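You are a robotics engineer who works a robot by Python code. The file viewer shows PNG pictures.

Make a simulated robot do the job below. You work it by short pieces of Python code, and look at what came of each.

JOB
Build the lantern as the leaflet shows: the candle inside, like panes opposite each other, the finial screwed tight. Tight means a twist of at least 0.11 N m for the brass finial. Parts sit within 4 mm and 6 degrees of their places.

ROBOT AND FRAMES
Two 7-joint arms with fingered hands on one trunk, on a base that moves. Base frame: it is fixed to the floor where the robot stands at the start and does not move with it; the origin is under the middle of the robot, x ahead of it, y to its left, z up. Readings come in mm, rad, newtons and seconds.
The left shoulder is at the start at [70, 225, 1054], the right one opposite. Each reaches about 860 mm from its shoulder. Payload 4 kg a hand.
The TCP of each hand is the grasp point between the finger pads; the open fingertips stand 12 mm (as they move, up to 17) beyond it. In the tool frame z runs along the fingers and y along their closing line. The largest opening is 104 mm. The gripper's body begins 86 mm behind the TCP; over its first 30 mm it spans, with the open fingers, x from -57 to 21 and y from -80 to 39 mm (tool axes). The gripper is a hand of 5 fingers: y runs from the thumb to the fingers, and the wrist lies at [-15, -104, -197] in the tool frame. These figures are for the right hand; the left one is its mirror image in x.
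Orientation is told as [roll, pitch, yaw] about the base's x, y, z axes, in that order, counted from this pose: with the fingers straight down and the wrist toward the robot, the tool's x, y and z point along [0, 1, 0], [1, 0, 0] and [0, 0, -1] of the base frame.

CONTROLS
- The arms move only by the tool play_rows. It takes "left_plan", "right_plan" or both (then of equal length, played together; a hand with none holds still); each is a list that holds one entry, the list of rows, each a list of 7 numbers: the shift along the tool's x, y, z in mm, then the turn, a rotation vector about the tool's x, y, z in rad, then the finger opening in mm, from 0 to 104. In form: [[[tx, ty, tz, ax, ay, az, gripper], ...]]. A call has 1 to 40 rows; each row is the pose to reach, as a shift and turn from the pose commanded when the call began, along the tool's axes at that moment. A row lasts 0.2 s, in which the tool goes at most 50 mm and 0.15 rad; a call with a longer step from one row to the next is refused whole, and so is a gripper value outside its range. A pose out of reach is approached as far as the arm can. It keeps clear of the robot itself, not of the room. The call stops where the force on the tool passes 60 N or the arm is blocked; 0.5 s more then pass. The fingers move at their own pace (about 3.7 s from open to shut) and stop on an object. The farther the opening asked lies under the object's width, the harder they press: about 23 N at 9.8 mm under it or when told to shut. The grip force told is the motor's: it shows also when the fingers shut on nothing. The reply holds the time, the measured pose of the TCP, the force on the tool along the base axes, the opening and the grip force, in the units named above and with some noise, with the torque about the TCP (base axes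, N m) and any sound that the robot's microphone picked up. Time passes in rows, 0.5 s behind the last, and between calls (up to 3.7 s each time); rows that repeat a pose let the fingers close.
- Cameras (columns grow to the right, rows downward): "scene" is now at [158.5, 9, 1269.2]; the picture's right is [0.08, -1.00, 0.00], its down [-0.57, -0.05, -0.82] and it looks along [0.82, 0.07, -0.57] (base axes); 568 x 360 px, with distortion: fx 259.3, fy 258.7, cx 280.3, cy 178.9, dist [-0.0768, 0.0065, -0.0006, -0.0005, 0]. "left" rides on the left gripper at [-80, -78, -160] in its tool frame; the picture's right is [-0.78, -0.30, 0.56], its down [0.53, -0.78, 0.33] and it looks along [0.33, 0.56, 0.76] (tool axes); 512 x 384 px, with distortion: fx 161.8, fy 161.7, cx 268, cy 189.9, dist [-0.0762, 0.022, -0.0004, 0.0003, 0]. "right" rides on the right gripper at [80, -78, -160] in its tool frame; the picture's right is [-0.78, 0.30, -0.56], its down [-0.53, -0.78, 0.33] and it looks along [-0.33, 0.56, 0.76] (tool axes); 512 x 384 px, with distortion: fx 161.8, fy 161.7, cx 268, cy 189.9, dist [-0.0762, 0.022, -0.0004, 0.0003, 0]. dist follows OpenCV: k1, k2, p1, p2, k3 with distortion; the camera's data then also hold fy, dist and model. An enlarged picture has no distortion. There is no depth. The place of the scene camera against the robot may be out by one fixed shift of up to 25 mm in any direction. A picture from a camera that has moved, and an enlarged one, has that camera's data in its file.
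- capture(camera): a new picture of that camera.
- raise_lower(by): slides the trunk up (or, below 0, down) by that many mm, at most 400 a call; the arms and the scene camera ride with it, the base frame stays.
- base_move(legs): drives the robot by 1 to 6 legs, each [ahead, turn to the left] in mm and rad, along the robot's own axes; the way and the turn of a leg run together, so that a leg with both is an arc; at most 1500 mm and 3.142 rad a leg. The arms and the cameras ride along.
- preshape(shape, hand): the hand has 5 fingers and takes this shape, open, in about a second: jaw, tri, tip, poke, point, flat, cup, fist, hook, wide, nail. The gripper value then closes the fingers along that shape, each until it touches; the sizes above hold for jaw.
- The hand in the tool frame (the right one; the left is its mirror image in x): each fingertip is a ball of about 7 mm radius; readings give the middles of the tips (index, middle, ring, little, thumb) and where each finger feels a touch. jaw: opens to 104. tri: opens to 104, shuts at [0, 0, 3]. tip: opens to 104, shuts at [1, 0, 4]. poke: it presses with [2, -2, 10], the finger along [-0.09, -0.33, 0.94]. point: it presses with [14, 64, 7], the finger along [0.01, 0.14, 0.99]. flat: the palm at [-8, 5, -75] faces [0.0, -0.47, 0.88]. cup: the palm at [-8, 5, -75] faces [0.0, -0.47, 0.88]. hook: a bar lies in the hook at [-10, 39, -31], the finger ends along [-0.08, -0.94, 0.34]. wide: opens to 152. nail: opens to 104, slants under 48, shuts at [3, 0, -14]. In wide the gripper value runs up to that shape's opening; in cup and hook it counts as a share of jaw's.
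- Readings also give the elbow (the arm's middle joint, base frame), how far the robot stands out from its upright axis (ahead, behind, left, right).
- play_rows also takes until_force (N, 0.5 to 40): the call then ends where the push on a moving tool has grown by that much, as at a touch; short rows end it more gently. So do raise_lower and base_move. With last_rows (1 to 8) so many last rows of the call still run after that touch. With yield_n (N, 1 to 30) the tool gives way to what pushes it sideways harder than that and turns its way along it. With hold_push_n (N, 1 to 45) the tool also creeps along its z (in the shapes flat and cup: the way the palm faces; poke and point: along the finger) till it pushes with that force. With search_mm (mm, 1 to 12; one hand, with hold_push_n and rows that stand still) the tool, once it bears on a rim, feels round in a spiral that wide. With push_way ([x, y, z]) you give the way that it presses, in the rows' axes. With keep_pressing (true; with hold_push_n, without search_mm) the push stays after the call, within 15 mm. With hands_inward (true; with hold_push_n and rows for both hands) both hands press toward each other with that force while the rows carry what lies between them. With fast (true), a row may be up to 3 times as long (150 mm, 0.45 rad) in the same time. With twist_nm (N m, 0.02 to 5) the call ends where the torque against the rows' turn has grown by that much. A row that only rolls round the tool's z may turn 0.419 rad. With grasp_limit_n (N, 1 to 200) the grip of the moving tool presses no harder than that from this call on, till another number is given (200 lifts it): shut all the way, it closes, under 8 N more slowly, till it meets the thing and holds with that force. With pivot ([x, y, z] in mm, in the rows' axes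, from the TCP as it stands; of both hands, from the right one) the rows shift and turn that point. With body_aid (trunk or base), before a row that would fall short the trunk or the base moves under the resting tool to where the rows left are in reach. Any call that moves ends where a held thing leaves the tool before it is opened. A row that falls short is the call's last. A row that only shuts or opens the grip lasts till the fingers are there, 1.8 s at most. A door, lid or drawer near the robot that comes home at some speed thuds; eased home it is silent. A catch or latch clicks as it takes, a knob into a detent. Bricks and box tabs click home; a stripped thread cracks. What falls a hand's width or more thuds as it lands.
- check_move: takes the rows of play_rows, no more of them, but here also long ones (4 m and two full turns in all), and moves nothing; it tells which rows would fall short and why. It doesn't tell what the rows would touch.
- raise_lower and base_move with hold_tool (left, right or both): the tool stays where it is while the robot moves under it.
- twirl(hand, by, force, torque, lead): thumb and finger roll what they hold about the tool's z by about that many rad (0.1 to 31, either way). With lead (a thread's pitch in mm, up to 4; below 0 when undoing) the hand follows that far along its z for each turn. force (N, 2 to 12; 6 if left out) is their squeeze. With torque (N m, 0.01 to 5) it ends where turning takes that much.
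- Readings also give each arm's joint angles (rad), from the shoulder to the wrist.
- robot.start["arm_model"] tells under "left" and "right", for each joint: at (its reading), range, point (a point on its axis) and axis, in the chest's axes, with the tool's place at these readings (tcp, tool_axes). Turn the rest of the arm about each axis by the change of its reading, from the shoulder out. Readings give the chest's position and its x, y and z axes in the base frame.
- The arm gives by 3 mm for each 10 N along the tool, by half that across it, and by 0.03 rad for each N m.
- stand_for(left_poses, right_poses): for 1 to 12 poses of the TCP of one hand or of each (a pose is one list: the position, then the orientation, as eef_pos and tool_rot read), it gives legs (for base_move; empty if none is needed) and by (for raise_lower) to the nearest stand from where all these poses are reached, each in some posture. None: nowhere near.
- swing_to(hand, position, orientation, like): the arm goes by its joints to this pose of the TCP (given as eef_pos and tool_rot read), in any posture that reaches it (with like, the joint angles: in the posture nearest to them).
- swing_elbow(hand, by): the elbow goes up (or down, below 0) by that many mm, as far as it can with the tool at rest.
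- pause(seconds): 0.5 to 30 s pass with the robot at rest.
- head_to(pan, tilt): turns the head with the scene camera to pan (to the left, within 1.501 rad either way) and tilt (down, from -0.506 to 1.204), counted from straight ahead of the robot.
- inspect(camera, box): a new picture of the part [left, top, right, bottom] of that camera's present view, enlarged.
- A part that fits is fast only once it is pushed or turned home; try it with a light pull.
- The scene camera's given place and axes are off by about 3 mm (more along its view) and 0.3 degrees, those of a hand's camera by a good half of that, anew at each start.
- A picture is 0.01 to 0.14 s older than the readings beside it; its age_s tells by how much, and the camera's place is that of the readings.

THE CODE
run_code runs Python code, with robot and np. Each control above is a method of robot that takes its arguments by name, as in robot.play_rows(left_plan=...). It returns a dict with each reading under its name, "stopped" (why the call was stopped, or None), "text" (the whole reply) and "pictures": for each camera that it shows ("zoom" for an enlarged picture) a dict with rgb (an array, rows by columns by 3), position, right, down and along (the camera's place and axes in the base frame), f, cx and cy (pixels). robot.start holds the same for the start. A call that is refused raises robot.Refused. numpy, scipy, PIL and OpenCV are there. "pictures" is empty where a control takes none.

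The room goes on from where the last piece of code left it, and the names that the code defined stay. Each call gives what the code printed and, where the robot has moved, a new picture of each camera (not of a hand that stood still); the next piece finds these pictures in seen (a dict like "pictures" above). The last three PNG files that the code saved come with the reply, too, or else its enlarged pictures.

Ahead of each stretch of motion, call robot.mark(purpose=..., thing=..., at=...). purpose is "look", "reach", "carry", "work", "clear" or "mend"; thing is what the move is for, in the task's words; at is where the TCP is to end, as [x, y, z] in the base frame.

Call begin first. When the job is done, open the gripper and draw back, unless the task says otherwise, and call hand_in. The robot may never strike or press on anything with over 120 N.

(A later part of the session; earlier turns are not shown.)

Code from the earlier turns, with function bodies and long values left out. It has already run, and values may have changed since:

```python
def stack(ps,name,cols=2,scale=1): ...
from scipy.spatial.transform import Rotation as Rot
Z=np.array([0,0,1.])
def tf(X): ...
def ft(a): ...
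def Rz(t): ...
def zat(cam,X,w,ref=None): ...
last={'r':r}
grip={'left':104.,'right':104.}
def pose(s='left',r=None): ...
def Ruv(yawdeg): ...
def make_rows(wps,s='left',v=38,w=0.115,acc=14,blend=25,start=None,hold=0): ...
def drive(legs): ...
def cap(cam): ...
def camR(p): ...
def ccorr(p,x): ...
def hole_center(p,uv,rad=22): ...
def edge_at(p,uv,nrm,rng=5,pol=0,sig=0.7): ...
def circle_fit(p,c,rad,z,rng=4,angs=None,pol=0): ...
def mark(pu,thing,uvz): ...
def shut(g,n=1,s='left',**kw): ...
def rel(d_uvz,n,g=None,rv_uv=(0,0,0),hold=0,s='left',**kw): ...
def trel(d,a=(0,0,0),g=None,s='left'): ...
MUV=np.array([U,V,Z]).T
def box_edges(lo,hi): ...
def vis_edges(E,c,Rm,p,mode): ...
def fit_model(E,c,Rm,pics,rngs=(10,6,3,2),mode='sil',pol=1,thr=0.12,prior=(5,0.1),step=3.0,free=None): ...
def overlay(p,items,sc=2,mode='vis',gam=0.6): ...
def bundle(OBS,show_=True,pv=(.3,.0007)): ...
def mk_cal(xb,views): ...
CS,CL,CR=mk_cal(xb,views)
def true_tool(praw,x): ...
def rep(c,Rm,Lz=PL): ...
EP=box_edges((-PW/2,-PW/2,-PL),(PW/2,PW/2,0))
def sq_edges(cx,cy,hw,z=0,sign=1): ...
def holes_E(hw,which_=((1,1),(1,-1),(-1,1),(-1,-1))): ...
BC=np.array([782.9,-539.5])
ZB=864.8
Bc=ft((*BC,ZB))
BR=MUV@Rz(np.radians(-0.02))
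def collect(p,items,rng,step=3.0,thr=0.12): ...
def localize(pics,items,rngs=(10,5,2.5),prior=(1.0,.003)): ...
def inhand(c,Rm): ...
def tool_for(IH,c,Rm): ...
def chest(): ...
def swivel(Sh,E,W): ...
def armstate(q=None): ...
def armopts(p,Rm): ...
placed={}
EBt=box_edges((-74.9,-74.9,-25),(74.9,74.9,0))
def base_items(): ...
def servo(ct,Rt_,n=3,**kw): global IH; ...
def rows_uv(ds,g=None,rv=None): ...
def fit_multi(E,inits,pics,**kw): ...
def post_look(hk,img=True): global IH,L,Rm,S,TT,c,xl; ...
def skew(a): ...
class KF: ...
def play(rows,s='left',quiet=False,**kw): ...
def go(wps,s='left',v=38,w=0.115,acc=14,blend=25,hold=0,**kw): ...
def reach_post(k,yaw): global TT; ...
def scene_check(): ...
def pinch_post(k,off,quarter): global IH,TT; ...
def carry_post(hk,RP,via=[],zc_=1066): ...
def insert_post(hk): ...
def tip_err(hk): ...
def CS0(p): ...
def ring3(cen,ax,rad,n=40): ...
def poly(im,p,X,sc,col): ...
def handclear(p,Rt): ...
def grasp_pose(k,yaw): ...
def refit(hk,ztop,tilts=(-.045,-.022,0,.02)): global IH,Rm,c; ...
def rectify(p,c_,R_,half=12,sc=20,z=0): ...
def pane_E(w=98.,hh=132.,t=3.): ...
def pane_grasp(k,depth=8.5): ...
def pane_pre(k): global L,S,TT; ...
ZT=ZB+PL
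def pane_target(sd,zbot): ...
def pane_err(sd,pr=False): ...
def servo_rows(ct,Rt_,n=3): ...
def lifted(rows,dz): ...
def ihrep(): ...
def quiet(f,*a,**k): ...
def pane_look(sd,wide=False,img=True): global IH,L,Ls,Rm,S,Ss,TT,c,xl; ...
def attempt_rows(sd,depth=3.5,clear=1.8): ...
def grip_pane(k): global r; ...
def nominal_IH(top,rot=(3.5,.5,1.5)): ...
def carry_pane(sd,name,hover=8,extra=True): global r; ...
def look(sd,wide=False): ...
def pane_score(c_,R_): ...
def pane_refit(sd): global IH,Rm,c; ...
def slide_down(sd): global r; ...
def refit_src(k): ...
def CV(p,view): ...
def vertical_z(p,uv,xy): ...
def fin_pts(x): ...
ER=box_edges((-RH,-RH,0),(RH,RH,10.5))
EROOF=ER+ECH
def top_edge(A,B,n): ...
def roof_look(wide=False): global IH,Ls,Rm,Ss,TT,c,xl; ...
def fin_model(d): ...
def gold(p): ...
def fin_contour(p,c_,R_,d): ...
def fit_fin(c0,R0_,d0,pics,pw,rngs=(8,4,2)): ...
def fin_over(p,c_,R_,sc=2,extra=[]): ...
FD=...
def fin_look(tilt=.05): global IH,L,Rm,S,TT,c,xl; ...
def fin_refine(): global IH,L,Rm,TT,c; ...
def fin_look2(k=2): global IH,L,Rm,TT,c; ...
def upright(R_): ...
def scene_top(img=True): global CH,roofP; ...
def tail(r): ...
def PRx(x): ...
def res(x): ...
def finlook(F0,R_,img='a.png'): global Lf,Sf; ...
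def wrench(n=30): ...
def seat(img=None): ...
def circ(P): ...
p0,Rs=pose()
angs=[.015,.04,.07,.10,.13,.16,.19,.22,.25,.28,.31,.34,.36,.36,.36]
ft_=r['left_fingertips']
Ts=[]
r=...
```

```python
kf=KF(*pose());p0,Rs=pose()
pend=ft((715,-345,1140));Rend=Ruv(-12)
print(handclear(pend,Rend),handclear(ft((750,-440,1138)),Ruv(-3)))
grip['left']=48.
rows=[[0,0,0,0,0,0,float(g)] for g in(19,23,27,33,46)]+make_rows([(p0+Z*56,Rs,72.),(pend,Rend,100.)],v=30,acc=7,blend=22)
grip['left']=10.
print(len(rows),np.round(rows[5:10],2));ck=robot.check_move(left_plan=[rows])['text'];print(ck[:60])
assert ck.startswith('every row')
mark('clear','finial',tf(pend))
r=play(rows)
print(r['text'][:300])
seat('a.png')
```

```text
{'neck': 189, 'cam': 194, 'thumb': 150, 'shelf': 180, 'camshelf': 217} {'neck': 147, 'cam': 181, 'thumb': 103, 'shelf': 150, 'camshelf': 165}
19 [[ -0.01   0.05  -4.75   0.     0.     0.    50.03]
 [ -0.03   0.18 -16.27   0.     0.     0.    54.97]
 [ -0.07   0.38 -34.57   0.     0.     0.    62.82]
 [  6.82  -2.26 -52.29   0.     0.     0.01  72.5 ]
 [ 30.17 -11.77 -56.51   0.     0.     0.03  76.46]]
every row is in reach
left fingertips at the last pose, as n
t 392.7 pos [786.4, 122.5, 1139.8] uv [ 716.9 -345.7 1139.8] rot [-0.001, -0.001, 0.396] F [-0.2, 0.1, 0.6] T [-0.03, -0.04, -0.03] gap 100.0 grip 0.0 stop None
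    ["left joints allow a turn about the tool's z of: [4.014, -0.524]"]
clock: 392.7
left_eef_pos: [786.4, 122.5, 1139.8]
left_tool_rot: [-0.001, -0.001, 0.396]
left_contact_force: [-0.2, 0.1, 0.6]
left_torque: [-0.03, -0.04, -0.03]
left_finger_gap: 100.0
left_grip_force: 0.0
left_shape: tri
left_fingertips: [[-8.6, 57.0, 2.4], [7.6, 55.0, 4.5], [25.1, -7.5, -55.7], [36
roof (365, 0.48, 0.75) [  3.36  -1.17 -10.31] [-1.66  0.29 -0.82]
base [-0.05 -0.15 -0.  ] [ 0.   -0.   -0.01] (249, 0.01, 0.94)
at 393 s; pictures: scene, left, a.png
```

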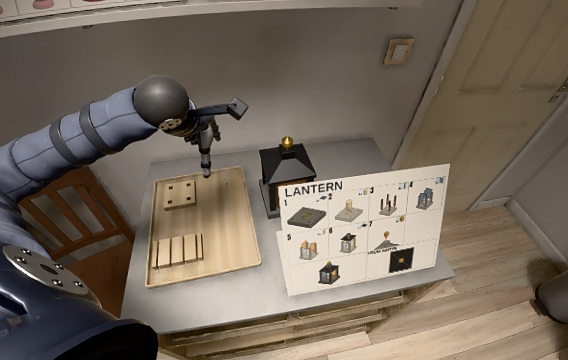

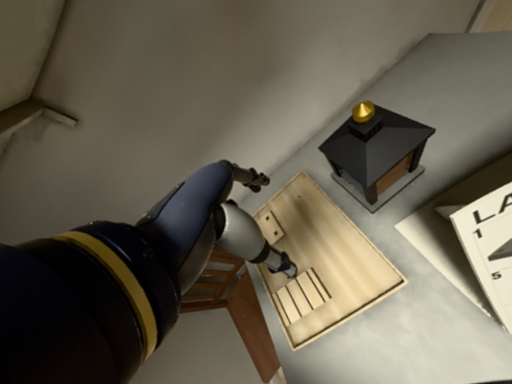

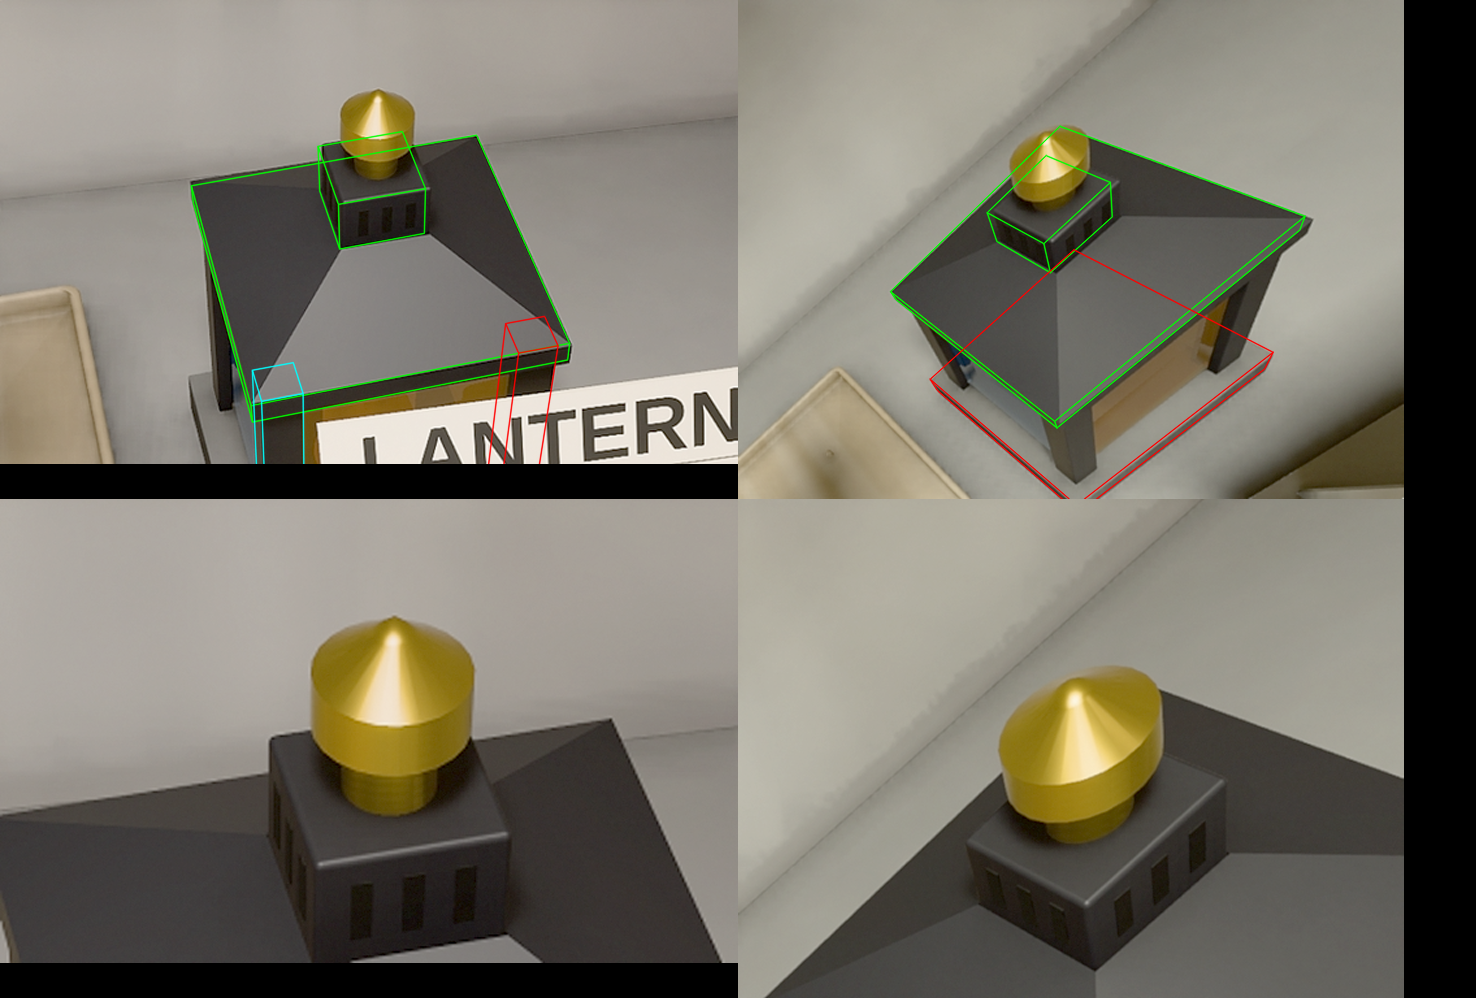

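```python
refs=cap('scene')
S1=CS(zat('scene',ft(np.r_[BC,ZT+20]),100,refs))
c_,R_,q=fit_multi(EROOF,[(ft(np.r_[BC,992.6]),Rz(a)@MUV) for a in(-.03,-.015,0)],[S1],mode='vis',pol=0,rngs=(7,4,1.5),prior=(3,.05))
print('scene only',q,(tf(c_)-np.r_[BC,ZT]).round(2),np.degrees(Rot.from_matrix(MUV.T@R_).as_rotvec()).round(2))
L1r=zat('left',ft(np.r_[BC,ZT-30]),180)
xl=localize([CL(L1r)],[(EBt,Bc,BR,'sil',0),(ER,c_,R_,'sil',0)],rngs=(9,5,2),prior=(1.5,.006))
L1=ccorr(CL(L1r),xl)
R1r=zat('right',ft(np.r_[BC,ZT-50]),130)
c5,R5,q=fit_model(EROOF,c_,R_,[S1,L1],mode='vis',pol=0,rngs=(5,3,1.5),prior=(3,.05))
print('both',q,(tf(c5)-np.r_[BC,ZT]).round(2),np.degrees(Rot.from_matrix(MUV.T@R5).as_rotvec()).round(2))
CH=c5+R5[:,2]*65.3
Sf=CS(zat('scene',CH+[0,0,15],60,refs));Lf=ccorr(CL(zat('left',CH+[0,0,15],85)),xl)
cf,Rf,_,q=fit_fin(CH.copy(),R5,FD,[Sf,Lf],[2,2,2,.02,.02,1e-5]+[1e-4]*5,(10,5,2));print('finial',q,tf(cf-CH).round(2),np.degrees(tf(Rf[:,2])[:2]).round(2))
S2=CS(zat('scene',ft(np.r_[BC,ZT-30]),160,refs))
its=[(EROOF,c5,R5),(EBt,Bc,BR)]+[(EP,*placed[k]) for k in placed]
stack([overlay(S2,its,1.4),overlay(L1,its,1.4),overlay(CR(R1r),its,1.4),overlay(R1r,[],1.4)],'a.png')
lf=robot.inspect(camera='scene',box=[265,160,480,296])['pictures']['zoom']
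stack([overlay(lf,[],2.4,gam=1.)],'b.png')
stack([overlay(zat('left',ft(np.r_[BC+[-45,25],ZT-85]),110),[],2.4,gam=.5)],'c.png')
```

```text
scene only (361, 0.2, 0.92) [ 0.28 -0.36 -6.47] [-0.17 -0.09 -0.57]
loc [-0.21 -0.73 -0.27] [ 0.4 -0.6 -1. ] 153 0.08 0.95
both (718, 0.19, 0.96) [ 0.26 -0.36 -6.5 ] [-0.2  -0.13 -0.58]
finial (213, 0.41, 0.85) [-0.13 -0.2   0.42] [0.17 0.02]
at 393 s; pictures: a.png
```

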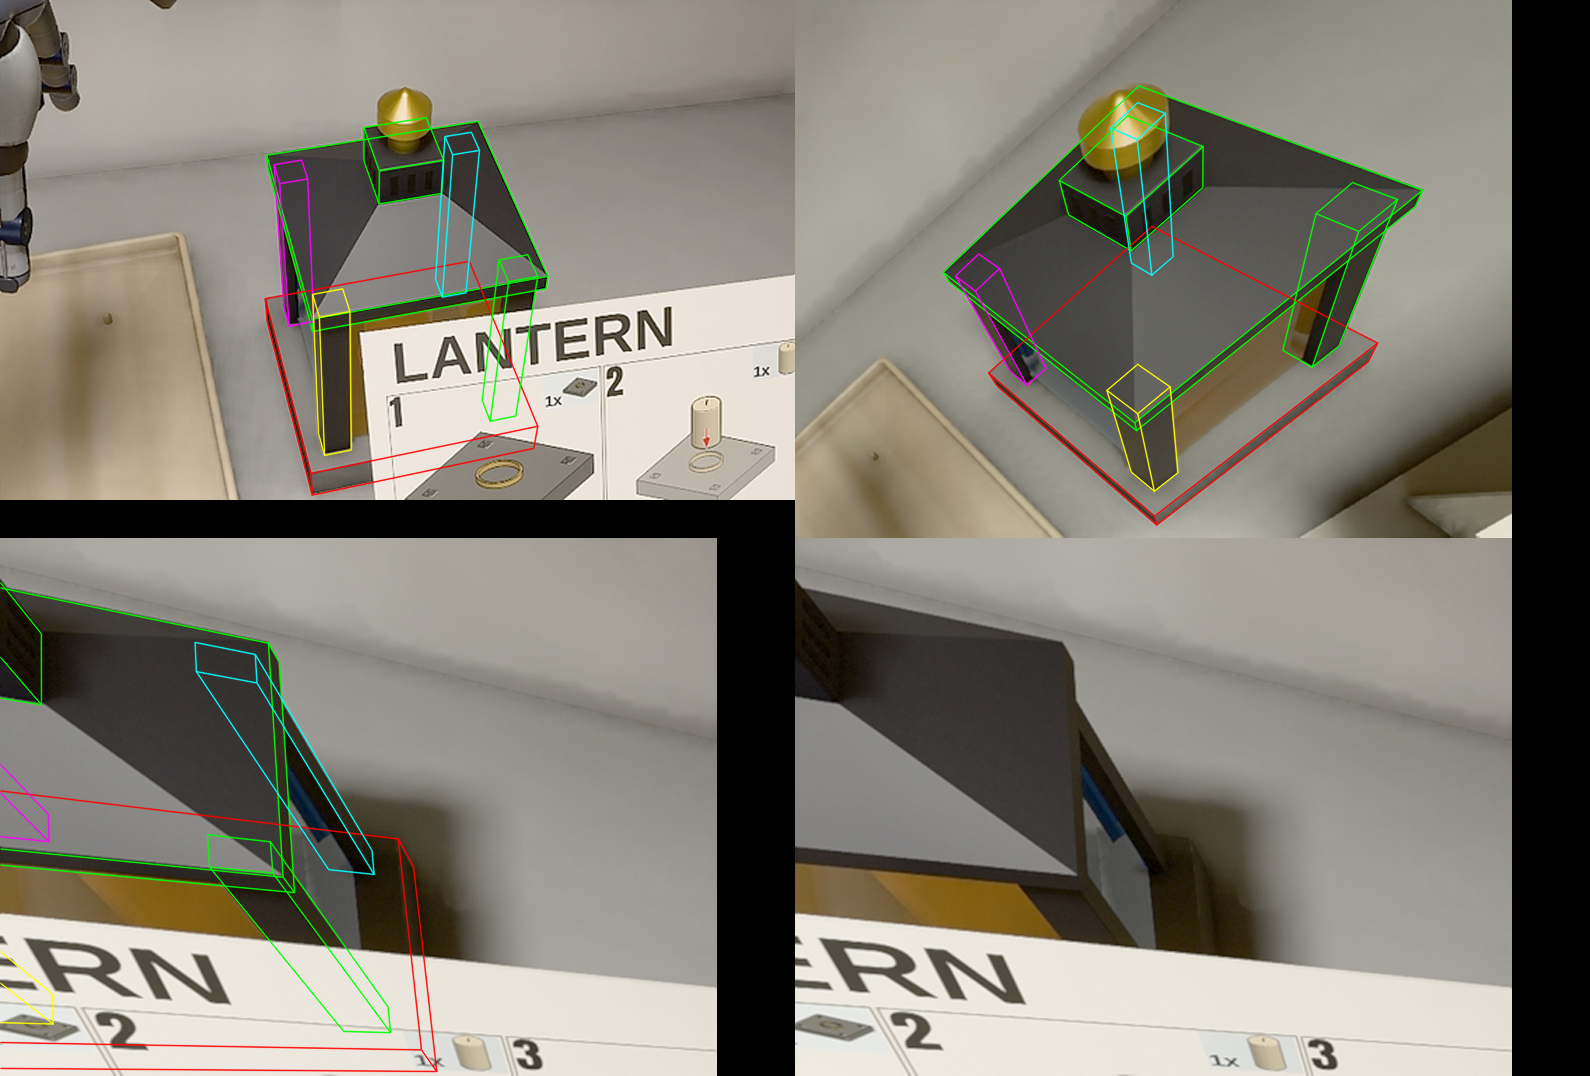

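```python
lf=robot.inspect(camera='scene',box=[265,160,480,296])['pictures']['zoom']
stack([overlay(lf,[],2,gam=1.),overlay(zat('left',ft(np.r_[BC+[-45,25],ZT-85]),110),[],1.5,gam=.5)],'b.png')
try: scene_check()
except Exception as e: print(e)
```

```text
base shift [ 0.2  -0.19 -0.  ] [-0.   -0.    0.01] (221, 0.01, 0.87)
hFR top off [1.41 0.45] (31, 0.27, 0.78)
hFL top off [5.86 0.89] (103, 0.22, 0.82)
hNL top off [-0.11  0.57] (142, 0.24, 0.96)
hNR top off [-0.94  1.59] (67, 0.61, 0.63)
at 393 s; pictures: b.png
```

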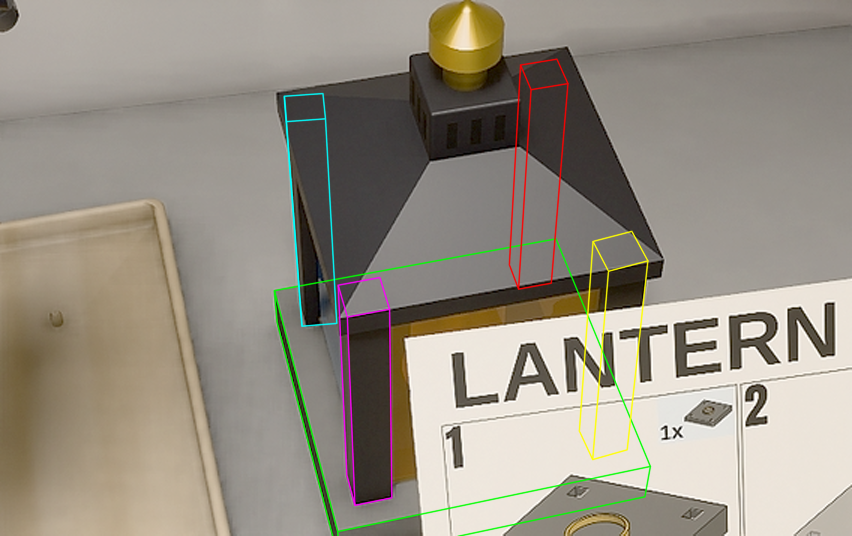

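```python
Lp=ccorr(CL(zat('left',ft(np.r_[BC+[35,55],ZT-80]),85)),xl)
stack([overlay(lf,[],1.6,gam=1.),overlay(zat('left',ft(np.r_[BC+[-45,25],ZT-85]),110),[],1.5,gam=.5),overlay(Lp,[(EP,*placed['hFL']),(EP,*placed['hNL'])],1.6),overlay(Lp,[],1.5)],'a.png')
```

```text
at 393 s; pictures: a.png
```

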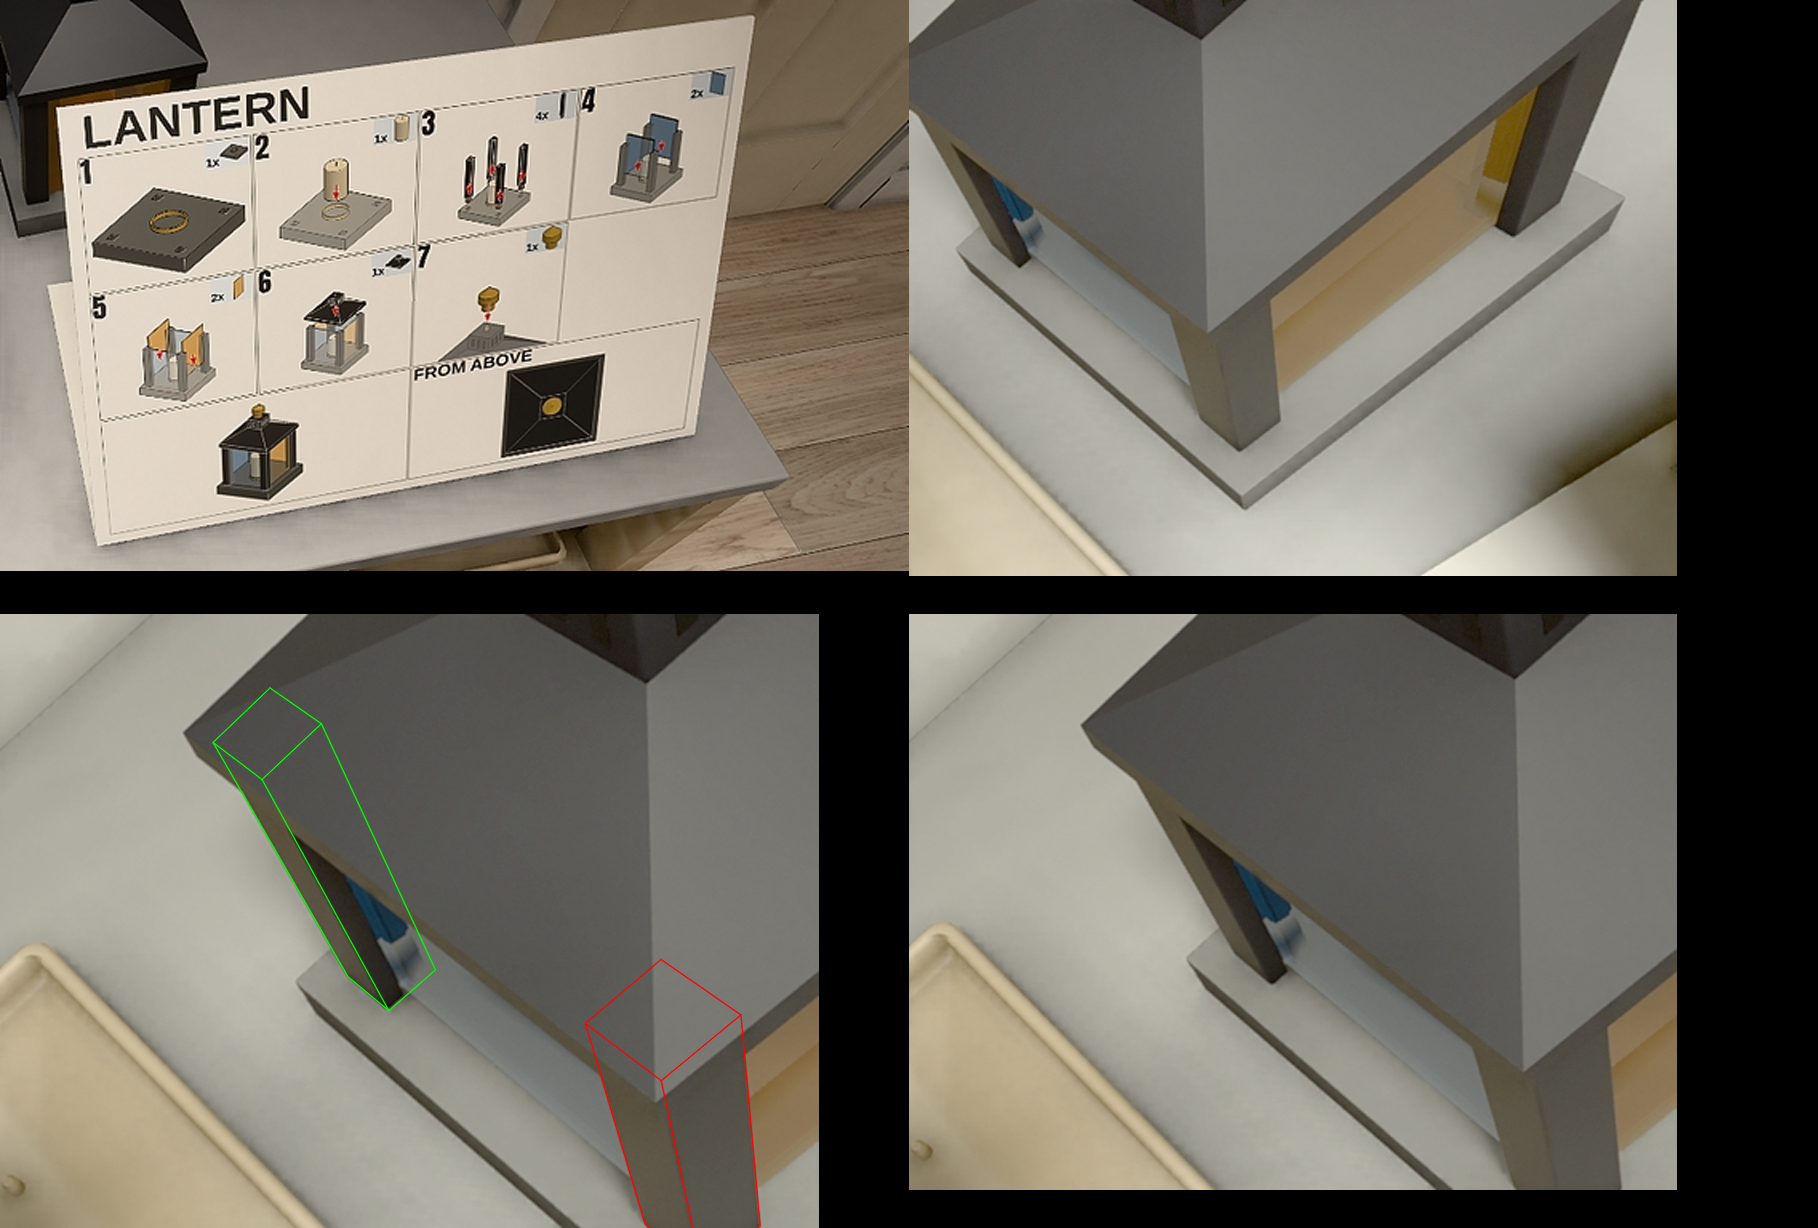

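Request:
hand_in()

```text
Handed in.
```

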